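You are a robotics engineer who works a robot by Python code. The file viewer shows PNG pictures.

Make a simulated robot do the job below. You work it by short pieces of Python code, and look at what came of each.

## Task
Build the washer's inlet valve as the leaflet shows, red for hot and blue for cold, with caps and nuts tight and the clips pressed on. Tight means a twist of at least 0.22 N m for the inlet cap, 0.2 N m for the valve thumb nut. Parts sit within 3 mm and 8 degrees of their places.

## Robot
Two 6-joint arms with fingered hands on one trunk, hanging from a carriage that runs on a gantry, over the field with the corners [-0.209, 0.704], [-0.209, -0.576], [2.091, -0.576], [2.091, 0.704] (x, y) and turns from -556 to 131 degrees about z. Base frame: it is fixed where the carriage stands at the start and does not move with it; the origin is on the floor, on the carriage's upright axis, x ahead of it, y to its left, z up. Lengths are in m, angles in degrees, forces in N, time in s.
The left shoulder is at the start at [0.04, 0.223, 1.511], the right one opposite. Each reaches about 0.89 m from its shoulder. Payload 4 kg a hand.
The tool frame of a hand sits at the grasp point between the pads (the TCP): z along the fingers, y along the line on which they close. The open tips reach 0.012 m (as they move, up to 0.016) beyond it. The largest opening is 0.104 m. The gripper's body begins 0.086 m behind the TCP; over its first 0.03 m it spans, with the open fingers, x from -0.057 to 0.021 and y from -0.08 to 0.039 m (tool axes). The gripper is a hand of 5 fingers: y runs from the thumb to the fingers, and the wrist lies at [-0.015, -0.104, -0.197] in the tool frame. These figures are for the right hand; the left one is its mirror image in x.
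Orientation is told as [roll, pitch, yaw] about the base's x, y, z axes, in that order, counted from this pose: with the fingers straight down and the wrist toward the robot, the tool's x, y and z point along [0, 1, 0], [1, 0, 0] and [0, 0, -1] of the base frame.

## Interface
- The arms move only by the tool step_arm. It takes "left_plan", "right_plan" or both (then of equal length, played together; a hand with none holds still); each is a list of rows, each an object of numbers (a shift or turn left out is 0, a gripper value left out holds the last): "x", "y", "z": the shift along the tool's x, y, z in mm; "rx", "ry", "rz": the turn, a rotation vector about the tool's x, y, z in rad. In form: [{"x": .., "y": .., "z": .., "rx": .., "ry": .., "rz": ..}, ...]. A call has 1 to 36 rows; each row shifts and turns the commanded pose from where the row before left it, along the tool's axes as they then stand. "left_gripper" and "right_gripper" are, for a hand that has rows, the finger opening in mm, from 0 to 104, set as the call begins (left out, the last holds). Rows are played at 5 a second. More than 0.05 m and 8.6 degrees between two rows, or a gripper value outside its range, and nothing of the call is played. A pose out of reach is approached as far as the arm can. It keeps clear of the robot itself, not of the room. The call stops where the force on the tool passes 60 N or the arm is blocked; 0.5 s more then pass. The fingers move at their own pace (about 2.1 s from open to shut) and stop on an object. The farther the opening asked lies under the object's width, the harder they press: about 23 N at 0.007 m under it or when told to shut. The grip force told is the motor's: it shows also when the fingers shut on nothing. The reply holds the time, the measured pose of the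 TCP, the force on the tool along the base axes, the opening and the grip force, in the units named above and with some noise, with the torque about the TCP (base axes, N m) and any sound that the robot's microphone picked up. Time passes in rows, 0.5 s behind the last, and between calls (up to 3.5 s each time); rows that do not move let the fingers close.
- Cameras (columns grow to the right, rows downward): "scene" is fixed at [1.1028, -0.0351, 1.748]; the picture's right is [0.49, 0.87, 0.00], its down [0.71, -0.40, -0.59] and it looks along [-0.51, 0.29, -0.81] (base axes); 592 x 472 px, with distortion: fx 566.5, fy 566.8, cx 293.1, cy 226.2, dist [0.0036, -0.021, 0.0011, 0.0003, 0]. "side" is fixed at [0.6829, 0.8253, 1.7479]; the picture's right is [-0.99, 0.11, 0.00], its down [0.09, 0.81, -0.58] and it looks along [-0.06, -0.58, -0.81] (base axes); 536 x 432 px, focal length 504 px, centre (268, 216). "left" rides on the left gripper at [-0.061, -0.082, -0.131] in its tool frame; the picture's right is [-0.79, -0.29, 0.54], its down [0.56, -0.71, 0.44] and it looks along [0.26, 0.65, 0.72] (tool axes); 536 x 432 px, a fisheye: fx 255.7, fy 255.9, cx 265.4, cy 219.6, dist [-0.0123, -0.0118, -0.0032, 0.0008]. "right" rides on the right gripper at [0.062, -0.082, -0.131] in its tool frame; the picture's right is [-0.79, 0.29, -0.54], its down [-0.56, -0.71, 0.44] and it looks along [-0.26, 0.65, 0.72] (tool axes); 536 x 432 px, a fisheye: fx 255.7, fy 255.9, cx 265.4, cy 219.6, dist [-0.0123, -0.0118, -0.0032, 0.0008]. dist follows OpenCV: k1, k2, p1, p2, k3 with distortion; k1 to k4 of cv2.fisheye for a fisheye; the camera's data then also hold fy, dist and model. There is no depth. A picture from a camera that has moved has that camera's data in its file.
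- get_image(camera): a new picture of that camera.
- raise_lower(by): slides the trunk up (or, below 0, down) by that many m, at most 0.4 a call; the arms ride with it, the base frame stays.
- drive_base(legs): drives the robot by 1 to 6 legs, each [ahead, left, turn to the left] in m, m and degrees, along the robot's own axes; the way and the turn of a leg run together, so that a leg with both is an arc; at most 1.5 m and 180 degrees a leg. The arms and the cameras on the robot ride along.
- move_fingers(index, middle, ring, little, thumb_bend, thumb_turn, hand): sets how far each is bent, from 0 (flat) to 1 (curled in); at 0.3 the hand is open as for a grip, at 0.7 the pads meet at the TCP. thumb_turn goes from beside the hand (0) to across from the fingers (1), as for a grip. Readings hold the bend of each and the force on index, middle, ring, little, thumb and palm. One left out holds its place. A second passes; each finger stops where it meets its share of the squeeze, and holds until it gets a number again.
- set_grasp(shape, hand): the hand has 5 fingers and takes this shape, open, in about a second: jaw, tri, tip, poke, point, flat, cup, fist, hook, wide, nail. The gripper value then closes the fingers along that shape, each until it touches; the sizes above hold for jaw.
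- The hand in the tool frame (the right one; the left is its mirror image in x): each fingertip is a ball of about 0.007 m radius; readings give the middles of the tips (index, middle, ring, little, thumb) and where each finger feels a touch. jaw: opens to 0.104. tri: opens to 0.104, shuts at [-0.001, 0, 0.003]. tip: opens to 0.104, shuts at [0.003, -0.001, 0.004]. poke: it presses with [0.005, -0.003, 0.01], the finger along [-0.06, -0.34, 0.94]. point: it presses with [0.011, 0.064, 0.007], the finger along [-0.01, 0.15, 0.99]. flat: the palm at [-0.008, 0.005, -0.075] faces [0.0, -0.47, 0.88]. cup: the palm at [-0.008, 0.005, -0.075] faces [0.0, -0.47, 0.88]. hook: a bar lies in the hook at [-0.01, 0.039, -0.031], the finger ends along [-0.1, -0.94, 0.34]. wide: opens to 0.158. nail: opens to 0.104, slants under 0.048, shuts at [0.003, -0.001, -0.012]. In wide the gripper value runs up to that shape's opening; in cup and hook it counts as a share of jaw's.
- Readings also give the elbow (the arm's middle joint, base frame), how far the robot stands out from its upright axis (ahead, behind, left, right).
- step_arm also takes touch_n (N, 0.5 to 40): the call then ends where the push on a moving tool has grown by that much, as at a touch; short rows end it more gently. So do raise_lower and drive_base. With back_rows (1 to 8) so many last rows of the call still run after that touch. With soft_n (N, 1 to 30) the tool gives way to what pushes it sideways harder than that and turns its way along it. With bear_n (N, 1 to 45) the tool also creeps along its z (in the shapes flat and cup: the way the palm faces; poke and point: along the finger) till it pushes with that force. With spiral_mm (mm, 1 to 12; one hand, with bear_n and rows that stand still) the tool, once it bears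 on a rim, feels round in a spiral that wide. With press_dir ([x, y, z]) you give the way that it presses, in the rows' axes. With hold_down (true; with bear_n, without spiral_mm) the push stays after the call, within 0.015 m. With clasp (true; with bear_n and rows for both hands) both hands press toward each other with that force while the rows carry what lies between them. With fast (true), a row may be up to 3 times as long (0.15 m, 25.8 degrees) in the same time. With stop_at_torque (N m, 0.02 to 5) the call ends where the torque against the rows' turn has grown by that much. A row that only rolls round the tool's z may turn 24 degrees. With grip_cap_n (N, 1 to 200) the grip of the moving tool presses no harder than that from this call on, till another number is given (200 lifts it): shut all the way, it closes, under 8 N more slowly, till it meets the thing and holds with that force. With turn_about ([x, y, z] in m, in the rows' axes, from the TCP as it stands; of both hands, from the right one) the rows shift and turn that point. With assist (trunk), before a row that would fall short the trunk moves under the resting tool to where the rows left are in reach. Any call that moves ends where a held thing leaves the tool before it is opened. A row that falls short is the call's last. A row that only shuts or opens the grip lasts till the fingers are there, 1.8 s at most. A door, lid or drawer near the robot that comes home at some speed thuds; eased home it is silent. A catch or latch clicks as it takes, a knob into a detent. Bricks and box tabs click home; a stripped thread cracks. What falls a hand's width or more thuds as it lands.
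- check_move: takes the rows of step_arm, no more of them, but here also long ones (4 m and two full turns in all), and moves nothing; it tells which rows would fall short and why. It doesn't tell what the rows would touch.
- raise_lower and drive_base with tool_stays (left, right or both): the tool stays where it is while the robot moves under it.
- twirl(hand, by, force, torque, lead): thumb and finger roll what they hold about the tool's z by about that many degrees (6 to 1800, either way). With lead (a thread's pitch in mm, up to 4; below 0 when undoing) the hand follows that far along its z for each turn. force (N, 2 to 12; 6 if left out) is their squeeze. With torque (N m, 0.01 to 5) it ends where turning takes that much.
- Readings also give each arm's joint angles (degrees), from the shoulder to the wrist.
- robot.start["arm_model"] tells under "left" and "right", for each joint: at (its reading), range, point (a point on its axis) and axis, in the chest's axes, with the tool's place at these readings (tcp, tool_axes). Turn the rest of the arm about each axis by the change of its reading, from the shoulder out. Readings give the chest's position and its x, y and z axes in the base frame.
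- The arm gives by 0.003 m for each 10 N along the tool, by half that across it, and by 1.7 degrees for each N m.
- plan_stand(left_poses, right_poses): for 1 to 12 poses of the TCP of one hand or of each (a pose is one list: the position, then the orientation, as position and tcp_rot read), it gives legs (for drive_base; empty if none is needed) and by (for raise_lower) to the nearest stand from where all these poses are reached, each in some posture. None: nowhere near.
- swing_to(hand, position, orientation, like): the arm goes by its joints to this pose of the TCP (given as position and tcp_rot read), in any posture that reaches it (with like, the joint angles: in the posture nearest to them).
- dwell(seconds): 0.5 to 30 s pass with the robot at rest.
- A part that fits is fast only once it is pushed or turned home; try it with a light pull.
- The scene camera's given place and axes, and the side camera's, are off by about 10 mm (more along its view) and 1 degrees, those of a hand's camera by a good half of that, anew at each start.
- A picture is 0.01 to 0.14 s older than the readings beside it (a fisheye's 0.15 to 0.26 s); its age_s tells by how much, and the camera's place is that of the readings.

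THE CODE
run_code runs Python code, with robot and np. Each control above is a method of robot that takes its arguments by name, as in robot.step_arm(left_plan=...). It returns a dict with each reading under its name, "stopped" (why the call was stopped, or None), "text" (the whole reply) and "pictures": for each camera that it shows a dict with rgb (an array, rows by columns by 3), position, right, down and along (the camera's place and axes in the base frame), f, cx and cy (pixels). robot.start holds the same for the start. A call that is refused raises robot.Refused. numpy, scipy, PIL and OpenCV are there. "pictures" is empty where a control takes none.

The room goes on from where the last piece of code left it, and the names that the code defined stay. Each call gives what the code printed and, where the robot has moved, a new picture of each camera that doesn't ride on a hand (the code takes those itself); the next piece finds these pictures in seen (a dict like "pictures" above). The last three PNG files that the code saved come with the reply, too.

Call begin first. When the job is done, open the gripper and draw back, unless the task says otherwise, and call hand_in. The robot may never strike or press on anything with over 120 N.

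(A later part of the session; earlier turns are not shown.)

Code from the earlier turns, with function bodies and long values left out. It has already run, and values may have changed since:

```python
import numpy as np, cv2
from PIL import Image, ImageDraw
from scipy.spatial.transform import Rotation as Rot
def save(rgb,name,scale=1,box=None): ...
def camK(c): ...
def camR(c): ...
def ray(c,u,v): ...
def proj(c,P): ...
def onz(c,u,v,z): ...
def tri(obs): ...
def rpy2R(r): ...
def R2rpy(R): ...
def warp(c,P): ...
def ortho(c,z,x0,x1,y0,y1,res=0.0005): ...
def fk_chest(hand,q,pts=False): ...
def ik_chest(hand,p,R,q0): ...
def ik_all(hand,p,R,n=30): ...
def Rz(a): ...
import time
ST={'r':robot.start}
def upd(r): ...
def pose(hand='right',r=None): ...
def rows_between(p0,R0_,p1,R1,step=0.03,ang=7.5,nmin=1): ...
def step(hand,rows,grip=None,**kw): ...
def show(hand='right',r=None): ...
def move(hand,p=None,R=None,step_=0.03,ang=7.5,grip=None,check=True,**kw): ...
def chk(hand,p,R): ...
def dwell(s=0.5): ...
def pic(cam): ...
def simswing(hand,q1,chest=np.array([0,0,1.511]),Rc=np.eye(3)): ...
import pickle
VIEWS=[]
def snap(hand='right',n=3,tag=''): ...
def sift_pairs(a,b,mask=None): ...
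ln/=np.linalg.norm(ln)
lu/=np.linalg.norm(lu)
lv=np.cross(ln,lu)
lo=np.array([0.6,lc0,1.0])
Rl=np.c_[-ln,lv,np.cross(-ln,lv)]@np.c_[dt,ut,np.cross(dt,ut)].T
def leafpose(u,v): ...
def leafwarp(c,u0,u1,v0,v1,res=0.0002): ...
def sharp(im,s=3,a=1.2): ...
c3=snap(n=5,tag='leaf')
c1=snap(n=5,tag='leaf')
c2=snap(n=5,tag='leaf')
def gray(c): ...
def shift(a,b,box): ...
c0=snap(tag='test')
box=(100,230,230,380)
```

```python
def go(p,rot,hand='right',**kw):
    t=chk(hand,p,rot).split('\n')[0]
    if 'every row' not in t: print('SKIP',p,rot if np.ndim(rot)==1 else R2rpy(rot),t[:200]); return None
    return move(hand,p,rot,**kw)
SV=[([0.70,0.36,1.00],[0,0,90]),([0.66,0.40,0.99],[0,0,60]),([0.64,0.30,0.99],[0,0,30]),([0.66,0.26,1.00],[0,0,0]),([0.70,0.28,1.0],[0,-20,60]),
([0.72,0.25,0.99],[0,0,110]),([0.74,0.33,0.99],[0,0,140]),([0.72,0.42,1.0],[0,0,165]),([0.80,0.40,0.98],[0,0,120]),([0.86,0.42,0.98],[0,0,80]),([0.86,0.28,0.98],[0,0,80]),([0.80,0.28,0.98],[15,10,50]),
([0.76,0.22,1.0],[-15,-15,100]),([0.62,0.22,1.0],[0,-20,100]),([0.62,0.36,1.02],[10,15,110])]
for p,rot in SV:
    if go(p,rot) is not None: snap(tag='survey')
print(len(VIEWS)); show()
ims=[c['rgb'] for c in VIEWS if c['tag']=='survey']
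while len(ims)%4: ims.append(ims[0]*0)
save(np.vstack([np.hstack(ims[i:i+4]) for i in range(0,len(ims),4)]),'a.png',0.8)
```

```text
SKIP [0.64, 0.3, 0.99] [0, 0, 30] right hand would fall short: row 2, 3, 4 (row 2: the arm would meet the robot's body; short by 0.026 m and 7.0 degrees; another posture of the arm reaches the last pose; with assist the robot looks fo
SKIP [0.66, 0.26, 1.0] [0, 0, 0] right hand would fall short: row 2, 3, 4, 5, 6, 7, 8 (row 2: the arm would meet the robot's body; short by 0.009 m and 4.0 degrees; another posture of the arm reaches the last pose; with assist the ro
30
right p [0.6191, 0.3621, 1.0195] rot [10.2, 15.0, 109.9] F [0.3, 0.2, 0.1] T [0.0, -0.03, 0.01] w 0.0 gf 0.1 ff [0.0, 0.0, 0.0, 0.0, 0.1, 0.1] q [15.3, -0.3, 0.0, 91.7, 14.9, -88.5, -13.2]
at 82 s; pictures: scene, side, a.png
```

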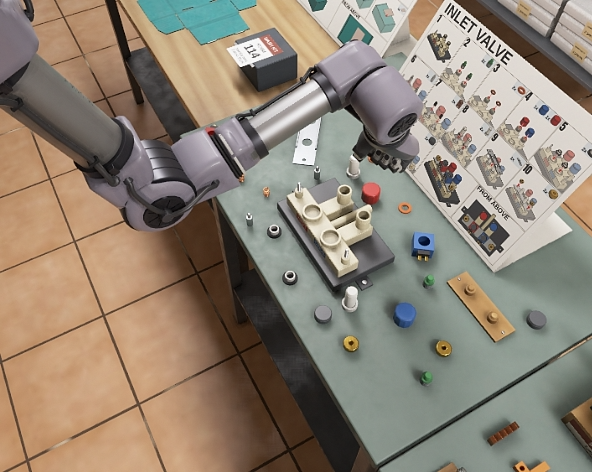

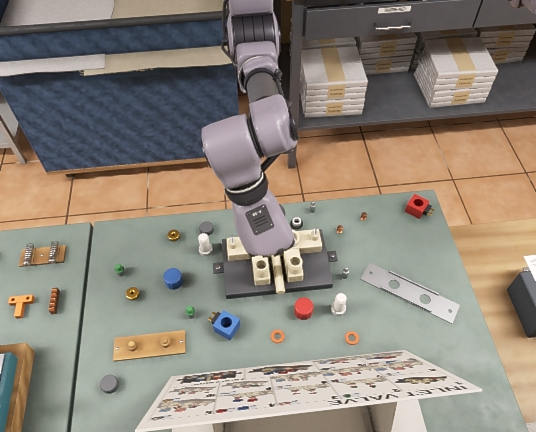

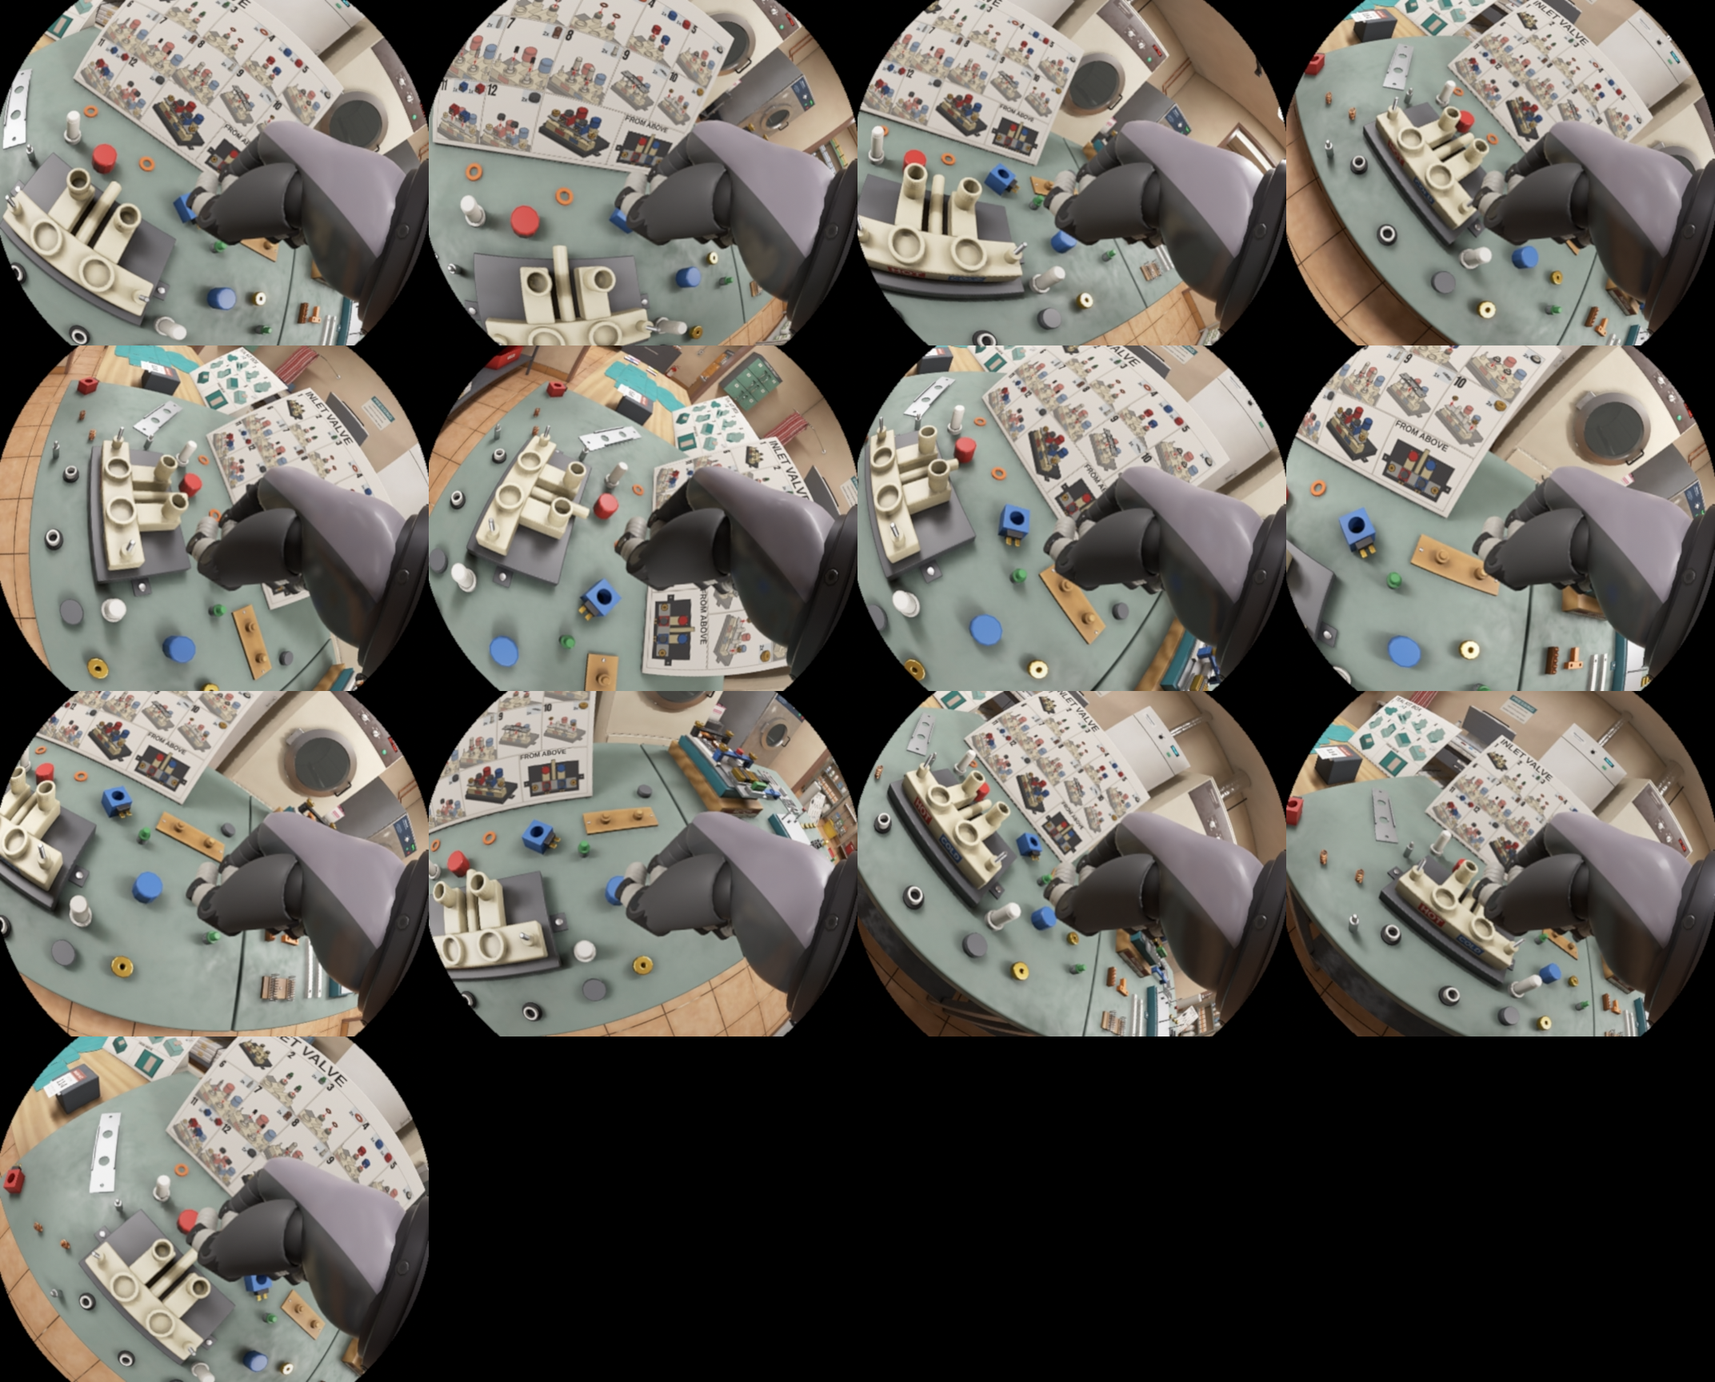

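```python
go([0.66,0.33,1.03],[0,0,90])
upd(robot.drive_base(legs=[[0,0.2,0]])); show(); print(ST['r']['chest position'])
n0=len(VIEWS)
SV=[([0.46,0.30,0.98],[0,0,90]),([0.42,0.28,0.98],[0,0,120]),([0.46,0.40,0.98],[0,0,140]),([0.48,0.44,0.98],[0,0,80]),([0.56,0.44,0.99],[0,0,110]),([0.56,0.36,1.0],[0,0,70]),([0.60,0.36,1.0],[0,0,20]),([0.58,0.30,1.0],[0,0,-10]),([0.54,0.26,1.0],[0,0,45]),([0.56,0.24,1.0],[0,0,100]),([0.62,0.32,1.0],[0,0,130])]
for p,rot in SV:
    if go(p,rot) is not None: snap(tag='survey')
print(len(VIEWS)); show()
ims=[c['rgb'] for c in VIEWS[n0:]]
while len(ims)%4: ims.append(ims[0]*0)
save(np.vstack([np.hstack(ims[i:i+4]) for i in range(0,len(ims),4)]),'a.png',0.8)
pickle.dump(VIEWS,open('views.pkl','wb'))
import os; print(os.cpu_count())
```

```text
right p [0.4582, 0.3301, 1.0313] rot [-0.3, 0.2, 90.2] F [0.2, -0.8, 0.0] T [0.02, -0.01, -0.04] w 0.0 gf 0.0 ff [0.1, 0.0, 0.0, 0.0, 0.1, 0.0] q [-1.6, -2.8, 0.0, 109.0, -2.5, -70.6, -1.1]
[0.2028, -0.1382, 1.5116]
41
right p [0.62, 0.3206, 1.0014] rot [0.3, -0.2, 130.1] F [-0.1, 0.6, 0.3] T [-0.01, 0.02, -0.01] w 0.0 gf 0.1 ff [0.0, 0.0, 0.0, 0.0, 0.1, 0.0] q [1.0, 36.8, 0.0, 91.6, 62.2, -64.3, -44.3]
2
at 107 s; pictures: scene, side, a.png
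```

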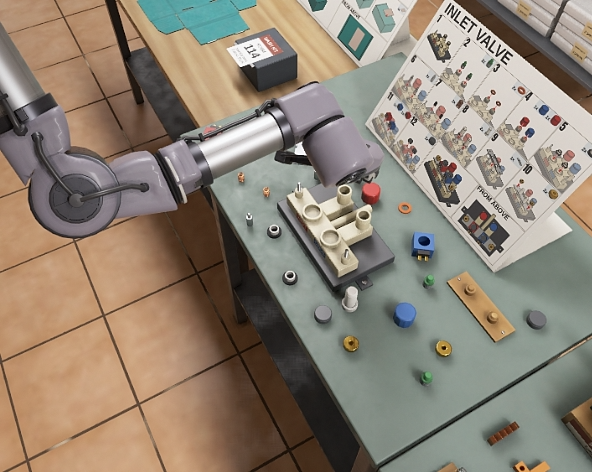

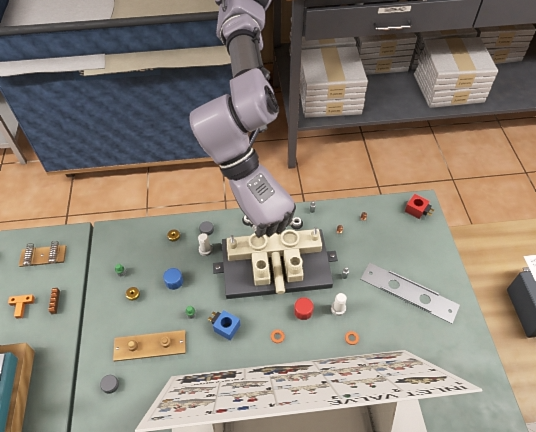

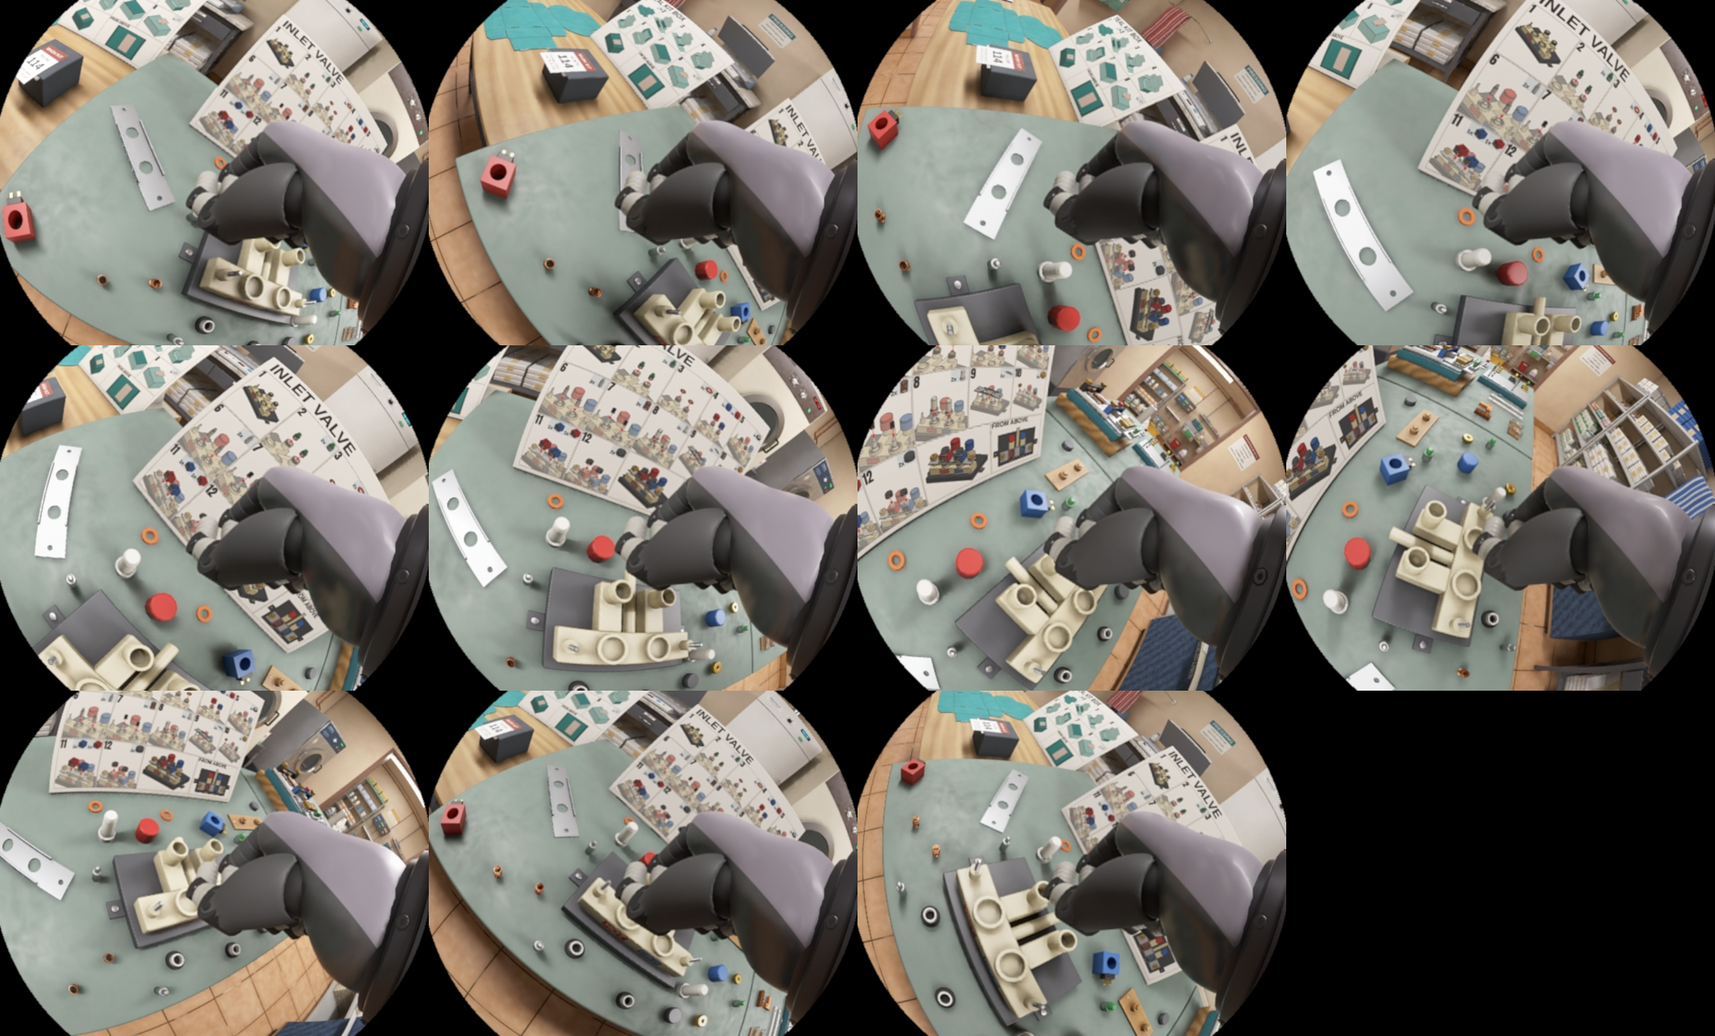

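```python
lib3=r'''
import scipy.sparse as sp, scipy.sparse.linalg as spl
FK_=np.array([-0.0123,-0.0118,-0.0032,0.0008]); FF=np.array([255.7,255.9]); FC=np.array([265.4,219.6])
def fproj(q):
    r=np.hypot(q[...,0],q[...,1])+1e-12; th=np.arctan2(r,q[...,2]); k=FK_; t2=th*th
    td=th*(1+t2*(k[0]+t2*(k[1]+t2*(k[2]+t2*k[3]))))
    return FC+FF*q[...,:2]*(td/r)[...,None]
def funproj(uv):
    x=(np.asarray(uv,float)-FC)/FF; td=np.hypot(x[...,0],x[...,1])+1e-12; th=td.copy(); k=FK_
    for _ in range(8):
        t2=th*th
        th=th-(th*(1+t2*(k[0]+t2*(k[1]+t2*(k[2]+t2*k[3]))))-td)/(1+t2*(3*k[0]+t2*(5*k[1]+t2*(7*k[2]+9*t2*k[3]))))
    return np.concatenate([x*(np.sin(th)/td)[...,None],np.cos(th)[...,None]],-1)
def setcam(c,p,R):
    c['position']=np.array(p); c['right'],c['down'],c['along']=R[:,0].copy(),R[:,1].copy(),R[:,2].copy()
def orth(R):
    u,s,v=np.linalg.svd(R); return u@v
def rv2R(v): return Rot.from_rotvec(v).as_matrix()
def R2rv(R): return Rot.from_matrix(R).as_rotvec()
def gray(c): return cv2.cvtColor(np.asarray(c['rgb']).astype(np.float32),cv2.COLOR_RGB2GRAY)
'''
open('lib3.py','w').write(lib3); exec(lib3)
BV=[c for c in VIEWS if c['tag'] in('leaf','survey')]+[c0]
for c in VIEWS: c.setdefault('raw',(c['position'].copy(),camR(c).copy()))
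mp=np.mean([c['tR'].T@(c['raw'][0]-c['tp']) for c in BV],0); mR=orth(np.mean([c['tR'].T@c['raw'][1] for c in BV],0))
print(mp,np.std([c['tR'].T@(c['raw'][0]-c['tp']) for c in BV],0),np.degrees(np.std([R2rv(mR.T@c['tR'].T@orth(c['raw'][1])) for c in BV],0)))
# masks
G=np.array([gray(c) for c in BV])
valid=(G.max(0)>20).astype(np.uint8); valid=cv2.erode(valid,np.ones((9,9),np.uint8),borderValue=0)
hm=np.zeros_like(valid); cv2.fillPoly(hm,[np.array([(225,245),(245,205),(275,195),(330,145),(380,145),(500,200),(536,190),(536,432),(440,432),(435,385),(385,345),(370,318),(275,315),(240,290)])],1)
FISTMASK=valid*(1-hm); VALID=valid.copy()
sift=cv2.SIFT_create(contrastThreshold=0.012)
def feats(c,mask):
    g=cv2.resize(np.clip(gray(c),0,255).astype(np.uint8),None,fx=2,fy=2,interpolation=cv2.INTER_CUBIC)
    k,d=sift.detectAndCompute(g,cv2.resize(mask,None,fx=2,fy=2,interpolation=cv2.INTER_NEAREST))
    keep=[i for i,x in enumerate(k) if 4<x.size<24]
    uv=np.array([(np.array(k[i].pt)-0.25+0.5)/2-0.5 for i in keep]); d=d[keep]; d=np.sqrt(d/(d.sum(1,keepdims=True)+1e-9)).astype(np.float32)
    return uv,d
t0=time.time()
FE=[feats(c,FISTMASK) for c in BV]; print([len(f[0]) for f in FE],time.time()-t0)
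CP=[c['tp']+c['tR']@mp for c in BV]; CR=[c['tR']@mR for c in BV]
RAYS=[funproj(f[0])@R.T for f,R in zip(FE,CR)]
par={}
def find(a):
    while par.setdefault(a,a)!=a: par[a]=par[par[a]]; a=par[a]
    return a
MATCH=[]
for i in range(len(BV)):
    for j in range(i+1,len(BV)):
        S=FE[i][1]@FE[j][1].T
        b=S.argmax(1); s1=S[np.arange(len(b)),b]; mut=S.argmax(0)[b]==np.arange(len(b))
        S[np.arange(len(b)),b]=-1; s2=S.max(1)
        ok=mut&(np.sqrt(np.maximum(2-2*s1,0))<0.72*np.sqrt(2-2*s2))
        a=np.where(ok)[0]; b=b[a]; t=CP[j]-CP[i]; t/=np.linalg.norm(t)
        n=np.cross(t,RAYS[i][a]); n/=np.linalg.norm(n,axis=1,keepdims=True)
        e=np.abs((n*RAYS[j][b]).sum(1))
        for x,y in zip(a[e<0.025],b[e<0.025]): MATCH.append((i,x,j,y)); par[find((i,x))]=find((j,y))
from collections import defaultdict
TR=defaultdict(list)
for k in list(par): TR[find(k)].append(k)
TRK=[t for t in TR.values() if len(t)>=3 and len({a for a,b in t})==len(t)]
print(len(MATCH),len(TRK),time.time()-t0)
```

```text
[ 0.0617 -0.0824 -0.1306] [0.0007 0.0008 0.001 ] [0.0848 0.0774 0.0774]
[1312, 1321, 1471, 1568, 1370, 1170, 1268, 1250, 1417, 1254, 1091, 1071, 1131, 1108, 954, 935, 1177, 1276, 1123, 1173, 1041, 781, 925, 1006, 1099, 1276, 1618, 1250, 1484, 1035, 943, 1201] 19.95966362953186
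52094 2204 28.954130172729492
at 107 s; pictures: none, as the robot has not moved
```

```python
obs=[];X=[]
for t in TRK:
    A=np.zeros((3,3)); b=np.zeros(3)
    for i,k in t:
        d=RAYS[i][k]; M=np.eye(3)-np.outer(d,d); A+=M; b+=M@CP[i]
    if np.linalg.eigvalsh(A)[0]<1e-3: continue
    P=np.linalg.solve(A,b)
    e=[np.linalg.norm(fproj((P-CP[i])@CR[i])-FE[i][0][k]) for i,k in t]
    if np.median(e)>5 or np.linalg.norm(P-[0.6,0.3,1])>4: continue
    tt=[(i,k) for (i,k),ee in zip(t,e) if ee<8]
    if len(tt)<3: continue
    for i,k in tt: obs.append((i,len(X),*FE[i][0][k]))
    X.append(P)
obs=np.array(obs); X=np.array(X); oi=obs[:,0].astype(int); oj=obs[:,1].astype(int); ouv=obs[:,2:]
print(len(X),len(obs))
def jac_proj(q):
    J=np.zeros(q.shape[:-1]+(2,3)); h=1e-6
    for a in range(3):
        d=np.zeros(3); d[a]=h; J[...,a]=(fproj(q+d)-fproj(q-d))/(2*h)
    return J
def skew(v):
    S=np.zeros(v.shape[:-1]+(3,3)); S[...,0,1]=-v[...,2];S[...,0,2]=v[...,1];S[...,1,0]=v[...,2];S[...,1,2]=-v[...,0];S[...,2,0]=-v[...,1];S[...,2,1]=v[...,0]; return S
def BA(BV,CP,CR,X,oi,oj,ouv,mp,mR,sig=0.4,its=12,sp_=0.0005,sr_=np.radians(0.15)):
    CP=np.array(CP);CR=np.array(CR);X=X.copy(); nc=len(BV); N=6*nc+6+3*len(X); no=len(oi)
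    for it in range(its):
        q=np.einsum('ni,nij->nj',X[oj]-CP[oi],CR[oi]); r=fproj(q)-ouv; Jq=jac_proj(q)
        e=np.linalg.norm(r,axis=1); s=sig*max(1,6/(it+1)**1.3); w=1/np.sqrt(1+(e/(1.5*s))**2)/sig
        JX=Jq@CR[oi].transpose(0,2,1); Jr=Jq@skew(q)
        blk=np.concatenate([-JX,Jr,JX],2)*w[:,None,None]
        cols=np.concatenate([6*oi[:,None]+np.arange(6),6*nc+6+3*oj[:,None]+np.arange(3)],1)
        J=sp.csr_matrix((blk.ravel(),(np.repeat(np.arange(2*no),9),np.repeat(cols,2,0).ravel())),shape=(2*no,N))
        rr=(r*w[:,None]).ravel()
        Jp=np.zeros((6*nc,6*nc+6)); rp=np.zeros(6*nc)
        for i,c in enumerate(BV):
            def f(d):
                Rt=CR[i]@rv2R(d[3:6])@(mR@rv2R(d[9:12])).T; pt=CP[i]+d[:3]-Rt@(mp+d[6:9])
                return np.r_[(pt-c['tp'])/sp_,R2rv(Rt@c['tR'].T)/sr_]
            f0=f(np.zeros(12)); rp[6*i:6*i+6]=f0
            Jd=np.array([(f(np.eye(12)[a]*1e-6)-f0)/1e-6 for a in range(12)]).T
            Jp[6*i:6*i+6,6*i:6*i+6]=Jd[:,:6]; Jp[6*i:6*i+6,-6:]=Jd[:,6:]
        J=sp.vstack([J,sp.hstack([sp.csr_matrix(Jp),sp.csr_matrix((6*nc,3*len(X)))])]).tocsr(); rr=np.r_[rr,rp]
        H=(J.T@J).tocsr(); g=J.T@rr; m=6*nc+6
        Hpp=H[m:,m:].tobsr((3,3)); Hi=sp.bsr_matrix((np.linalg.inv(Hpp.data+np.eye(3)*1.0),Hpp.indices,Hpp.indptr),shape=Hpp.shape).tocsr()
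        B=H[:m,m:]; Sc=H[:m,:m].toarray()-(B@Hi@B.T).toarray()
        dc=-np.linalg.solve(Sc,g[:m]-B@(Hi@g[m:])); dx=-Hi@(g[m:]+B.T@dc)
        for i in range(nc): CP[i]+=dc[6*i:6*i+3]; CR[i]=CR[i]@rv2R(dc[6*i+3:6*i+6])
        mp=mp+dc[-6:-3]; mR=mR@rv2R(dc[-3:]); X+=dx.reshape(-1,3)
    rp=rp.reshape(-1,6)*np.r_[[sp_*1000]*3,[np.degrees(sr_)]*3]
    print('median e',np.median(e),'prior rms',rp.std(0),'mount sd',np.sqrt(np.diag(np.linalg.inv(Sc))[-6:])*1000)
    return CP,CR,X,mp,mR,e,rp
mp0,mR0=mp.copy(),mR.copy()
CP,CR,X,mp,mR,e,rp=BA(BV,CP,CR,X,oi,oj,ouv,mp,mR)
print(mp,mp-mp0,np.degrees(R2rv(mR0.T@mR))); print(np.round(rp,2))
# compare with camera's own reading
rq=np.array([np.r_[(CP[i]-CR[i]@mR.T@(mp-mp0)-c['raw'][0])*1000,np.degrees(R2rv(CR[i]@mR.T@mR0@orth(c['raw'][1]).T))] for i,c in enumerate(BV)])
print(rq.std(0),[np.corrcoef(rq[:,a],rp[:,a])[0,1] for a in range(6)])
```

```text
1960 12058
median e 0.21005595746883238 prior rms [0.5298 0.5169 0.512  0.0642 0.0663 0.0609] mount sd [0.198  0.1853 0.3144 0.6751 0.6901 0.6633]
[ 0.0585 -0.079  -0.1337] [-0.0032  0.0034 -0.0031] [0.4205 0.2074 0.2441]
[[ 0.85 -0.02  0.07  0.02  0.06 -0.02]
 [ 0.52 -0.49 -0.59 -0.03  0.11 -0.01]
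 [-0.01  0.98  0.04  0.02 -0.04 -0.04]
 [-0.77 -0.37  1.38  0.01 -0.1  -0.02]
 [-0.52 -0.02  0.16 -0.03  0.   -0.02]
 [-1.37  0.3  -0.21  0.03  0.05 -0.04]
 [-0.87  0.69 -0.72  0.07 -0.03 -0.09]
 [-0.14  0.53 -0.2  -0.03  0.02 -0.01]
 [-0.43 -0.35  0.55  0.03  0.02  0.  ]
 [ 0.21 -0.59  0.67  0.02  0.02 -0.09]
 [ 0.09 -0.4   0.13  0.02 -0.03  0.09]
 [-0.83  0.61 -0.36  0.06 -0.1  -0.03]
 [ 0.57 -0.07 -0.77  0.04  0.03  0.02]
 [ 0.35 -0.36  0.01  0.02  0.07  0.13]
 [-0.07 -0.26  0.38 -0.08  0.02  0.01]
 [ 0.12 -0.14  0.13  0.   -0.08 -0.01]
 [ 0.03 -1.62  0.11 -0.07 -0.06  0.09]
 [ 0.75 -0.5  -0.02 -0.05 -0.07  0.01]
 [ 0.19  0.81  0.01 -0.02  0.02 -0.03]
 [ 0.28 -0.08  0.5  -0.12  0.07 -0.04]
 [ 0.17  0.36 -0.23  0.06  0.04  0.01]
 [-0.57  0.19 -0.56  0.02 -0.06 -0.05]
 [ 0.11 -0.   -0.36 -0.04 -0.13  0.04]
 [ 0.93 -0.27  0.48  0.06  0.    0.03]
 [ 0.21 -0.13 -0.75 -0.01  0.03  0.05]
 [ 0.31  0.03  0.01  0.06  0.13 -0.17]
 [-0.14  0.23 -0.74 -0.09  0.02 -0.08]
 [ 0.36  0.68  0.49  0.06 -0.02  0.08]
 [-0.22  0.67  0.81  0.25 -0.16 -0.  ]
 [-0.55  0.27  0.16 -0.01  0.   -0.06]
 [-0.22 -0.15 -0.86 -0.01  0.03  0.06]
 [ 0.68 -0.52  0.28 -0.04  0.06  0.07]]
[0.561  0.7111 0.6995 0.069  0.0449 0.0524] [np.float64(0.054174725811184946), np.float64(0.26473509338854334), np.float64(-0.14520684892061306), np.float64(0.05883226814008594), np.float64(0.05389465237674238), np.float64(0.28356669453454714)]
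at 107 s; pictures: none, as the robot has not moved
```

```python
CP,CR,X,mp,mR,e,rp=BA(BV,CP,CR,X,oi,oj,ouv,mp,mR,sig=0.35,its=6,sr_=np.radians(0.065))
print(mp)
MOUNT={'right':(mp.copy(),mR.copy(),mp0.copy(),mR0.copy())}
for c,p,R in zip(BV,CP,CR): setcam(c,p,R); c['mask']=FISTMASK
cnt=np.bincount(oj)
d=(X-lo)@ln; k=(np.abs(d)<0.01)&(X[:,0]>0.41)&(X[:,0]<0.82)&(X[:,2]>0.89)&(cnt>=5)
for it in range(4):
    m=X[k].mean(0); n=np.linalg.svd(X[k]-m)[2][2]; n*=np.sign(n@ln); d=(X-m)@n; k&=np.abs(d)<0.002
print('leaflet',m,n,d[k].std(),k.sum())
ln=n; lo=lo-ln*((lo-m)@ln); lu=np.cross([0,0,1],ln); lu/=np.linalg.norm(lu); lv=np.cross(ln,lu); print(lu,lv)
k=(X[:,2]<0.9)&(X[:,2]>0.85)&(X[:,0]>0.25)&(X[:,0]<0.98)&(X[:,1]>0.18)&(X[:,1]<0.52)
print(np.round(np.sort(X[k,2]),4))
def mosaic(z,x0,x1,y0,y1,res,views,pw=8):
    xs=np.arange(x0,x1,res); ys=np.arange(y1,y0,-res); Xg,Yg=np.meshgrid(xs,ys); P=np.stack([Xg,Yg,np.full_like(Xg,z)],-1)
    acc=0; W=0
    for c in views:
        uv=proj(c,P).astype(np.float32); im=cv2.remap(c['rgb'].astype(np.float32),uv[...,0],uv[...,1],cv2.INTER_CUBIC)
        m=cv2.remap(c['mask'].astype(np.float32),uv[...,0],uv[...,1],cv2.INTER_LINEAR)
        D=np.linalg.norm(P-c['position'],axis=-1); w=m*((c['position'][2]-z)/D)**pw*(0.2/D)**4+1e-20
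        acc=acc+im*w[...,None]; W=W+w
    return np.clip(acc/W[...,None],0,255)
def grid(im,x0,x1,y0,y1,res,stepm=0.05):
    im=Image.fromarray(im.astype(np.uint8)); d=ImageDraw.Draw(im)
    for x in np.arange(np.ceil(x0/stepm)*stepm,x1,stepm):
        d.text(((x-x0)/res+2,0),'%.3f'%x,fill=(255,255,0))
        for y in np.arange(np.ceil(y0/stepm)*stepm,y1,stepm):
            u,v=(x-x0)/res,(y1-y)/res; d.line([u-3,v,u+3,v],fill=(255,255,0)); d.line([u,v-3,u,v+3],fill=(255,255,0)); d.text((0,v),'%.3f'%y,fill=(255,255,0))
    return np.array(im)
SVW=[c for c in BV if c['tag']!='leaf']
save(grid(mosaic(0.875,0.25,0.98,0.17,0.57,0.0005,SVW,30),0.25,0.98,0.17,0.57,0.0005),'a.png')
```

```text
median e 0.20832692973338418 prior rms [0.5372 0.5333 0.5366 0.0521 0.0624 0.0556] mount sd [0.1792 0.1702 0.3038 0.3895 0.4185 0.4007]
[ 0.0585 -0.079  -0.1337]
leaflet [0.604  0.5979 0.9977] [ 0.0002 -0.8659  0.5001] 0.0005477018581462036 661
[ 1.      0.0002 -0.    ] [-0.0001  0.5001  0.8659]
[0.851  0.8537 0.854  0.8549 0.8549 0.8581 0.8584 0.8585 0.8585 0.8586 0.8589 0.859  0.8597 0.8597 0.8598 0.8599 0.8599 0.8599 0.86   0.8601 0.8602 0.8602
 0.8604 0.8605 0.8607 0.8607 0.8609 0.861  0.8612 0.8613 0.8613 0.8613 0.8613 0.8614 0.8614 0.8615 0.8616 0.8617 0.8619 0.8621 0.8622 0.8623 0.8623 0.8623
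 0.8624 0.8628 0.8628 0.863  0.8632 0.8632 0.8634 0.8634 0.8635 0.8635 0.8635 0.8637 0.8639 0.8639 0.8639 0.8639 0.864  0.864  0.8642 0.8645 0.8645 0.8645
 0.8646 0.8647 0.8648 0.8648 0.8649 0.8651 0.8654 0.8655 0.8655 0.8657 0.8658 0.8659 0.8659 0.866  0.866  0.8661 0.8662 0.8662 0.8663 0.8663 0.8666 0.8667
 0.8668 0.8669 0.867  0.867  0.8672 0.8672 0.8673 0.8673 0.8676 0.8679 0.868  0.8681 0.8681 0.8682 0.8682 0.8684 0.8685 0.8685 0.8686 0.8687 0.8688 0.8694
 0.8695 0.8696 0.8697 0.8699 0.87   0.8702 0.8702 0.8702 0.8704 0.8704 0.8705 0.8705 0.871  0.8713 0.8716 0.8716 0.8717 0.872  0.8725 0.8726 0.8726 0.8729
 0.873  0.8731 0.8731 0.8733 0.8733 0.8733 0.8737 0.8737 0.8738 0.8738 0.8739 0.8739 0.8742 0.8749 0.875  0.8751 0.8751 0.8752 0.8753 0.8753 0.8759 0.8763
 0.8771 0.8773 0.8781 0.8783 0.8793 0.8797 0.88   0.8803 0.8806 0.8807 0.8808 0.881  0.8811 0.8813 0.8814 0.8817 0.8818 0.8821 0.8823 0.8825 0.8826 0.8827
 0.8833 0.8835 0.8838 0.884  0.8845 0.8848 0.8849 0.8849 0.8851 0.8853 0.8853 0.8857 0.886  0.886  0.8861 0.8863 0.8863 0.8864 0.8867 0.8871 0.8873 0.8873
 0.8877 0.8882 0.8882 0.8888 0.8889 0.8902 0.8906 0.8918 0.8932 0.8946 0.8979 0.8985 0.8986 0.8989 0.8992 0.8993 0.8994 0.8996 0.9   ]
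at 107 s; pictures: a.png
```

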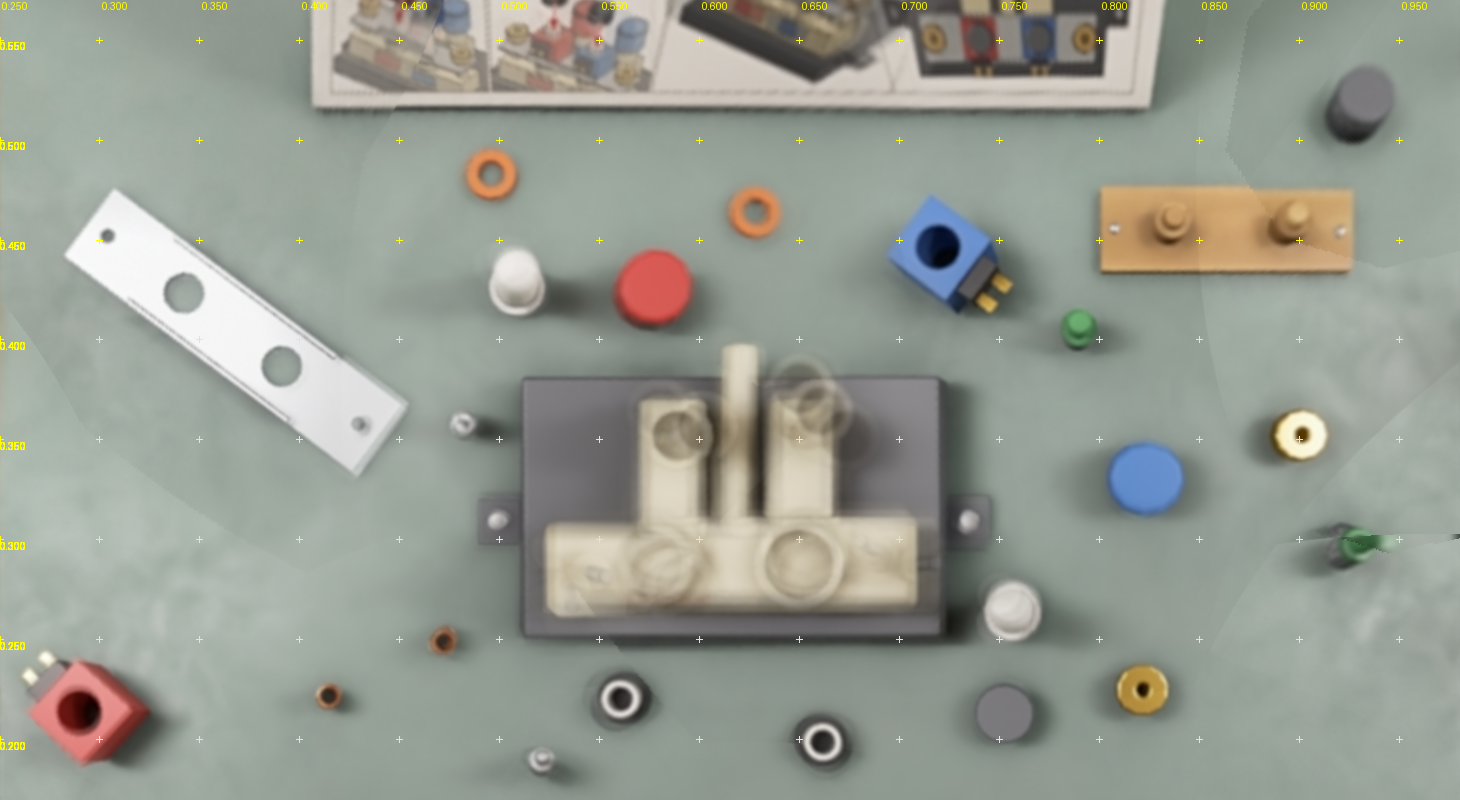

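```python
lib4=r'''
def vcam(c,P,size=0.05,px=250,up=(0,0,1.)):
    P=np.array(P,float); d=P-c['position']; D=np.linalg.norm(d); d/=D
    r=np.cross(d,up); r/=np.linalg.norm(r); dn=np.cross(d,r)
    return dict(position=np.array(c['position']),right=r,down=dn,along=d,f=px*D/size,cx=(px-1)/2,cy=(px-1)/2,px=px,D=D)
def look(c,P,size=0.05,px=250,up=(0,0,1.),sh=0.6):
    v=vcam(c,P,size,px,up); a=(np.arange(px)-v['cx'])/v['f']; A,B=np.meshgrid(a,a)
    Q=v['position']+0.2*(v['along']+A[...,None]*v['right']+B[...,None]*v['down'])
    uv=proj(c,Q).astype(np.float32); src=np.asarray(c['rgb']).astype(np.float32)
    if sh: src=src+sh*(src-cv2.GaussianBlur(src,(0,0),1.2))
    im=cv2.remap(src,uv[...,0],uv[...,1],cv2.INTER_CUBIC)
    return np.clip(im,0,255).astype(np.uint8),v
def visible(c,P,m=0.0):
    P=np.array(P,float); pts=P+np.array([[0,0,0],[m,0,0],[-m,0,0],[0,m,0],[0,-m,0]])
    uv=np.round(proj(c,pts)).astype(int)
    if (uv<0).any() or (uv[:,0]>535).any() or (uv[:,1]>431).any(): return False
    return bool(c['mask'][uv[:,1],uv[:,0]].all())
def tile(ims,n):
    ims=list(ims)
    while len(ims)%n: ims.append(ims[0]*0)
    return np.vstack([np.hstack(ims[i:i+n]) for i in range(0,len(ims),n)])
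def label(im,t):
    im=np.ascontiguousarray(im); cv2.putText(im,t,(3,13),cv2.FONT_HERSHEY_SIMPLEX,0.42,(255,255,0),1,cv2.LINE_AA); return im
'''
open('lib4.py','w').write(lib4); exec(lib4)
ZT=0.860
P0={'filt1':(0.790,0.404),'filt2':(0.926,0.298),'wash1':(0.496,0.482),'wash2':(0.628,0.463),'capR':(0.577,0.423),'capB':(0.823,0.331),
'dia1':(0.561,0.221),'dia2':(0.661,0.199),'plg1':(0.482,0.357),'plg2':(0.521,0.190),'spr1':(0.472,0.249),'spr2':(0.414,0.222),'tube1':(0.509,0.426),'tube2':(0.756,0.264),
'nut1':(0.822,0.224),'nut2':(0.900,0.352),'clip1':(0.752,0.213),'clip2':(0.929,0.514),'coilR':(0.293,0.214),'coilB':(0.720,0.444)}
def gallery(names,size,h,n=6,px=240):
    ims=[]
    for nm in names:
        P=np.r_[P0[nm],ZT+h]
        vs=[c for c in BV if visible(c,P,size*0.3)]
        D=np.array([np.linalg.norm(P-c['position']) for c in vs]); el=np.array([np.degrees(np.arcsin((c['position'][2]-P[2])/d)) for c,d in zip(vs,D)])
        o=list(np.argsort(D)[:2])+[i for i in np.argsort(D/np.cos(np.radians(el))**0.7) if i not in np.argsort(D)[:2]][:n-2]
        row=[label(look(vs[i],P,size,px)[0],'%s v%d D%.0f el%.0f'%(nm,vs[i]['i'],D[i]*1000,el[i])) for i in o]
        while len(row)<n: row.append(row[0]*0)
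        ims+=row
    return tile(ims,n)
save(gallery(['filt1','filt2','wash2','dia1','plg1','spr1'],0.045,0.008),'a.png')
save(gallery(['capR','tube2','nut1','clip1','coilB'],0.07,0.018),'b.png')
```

```text
at 107 s; pictures: a.png, b.png
```

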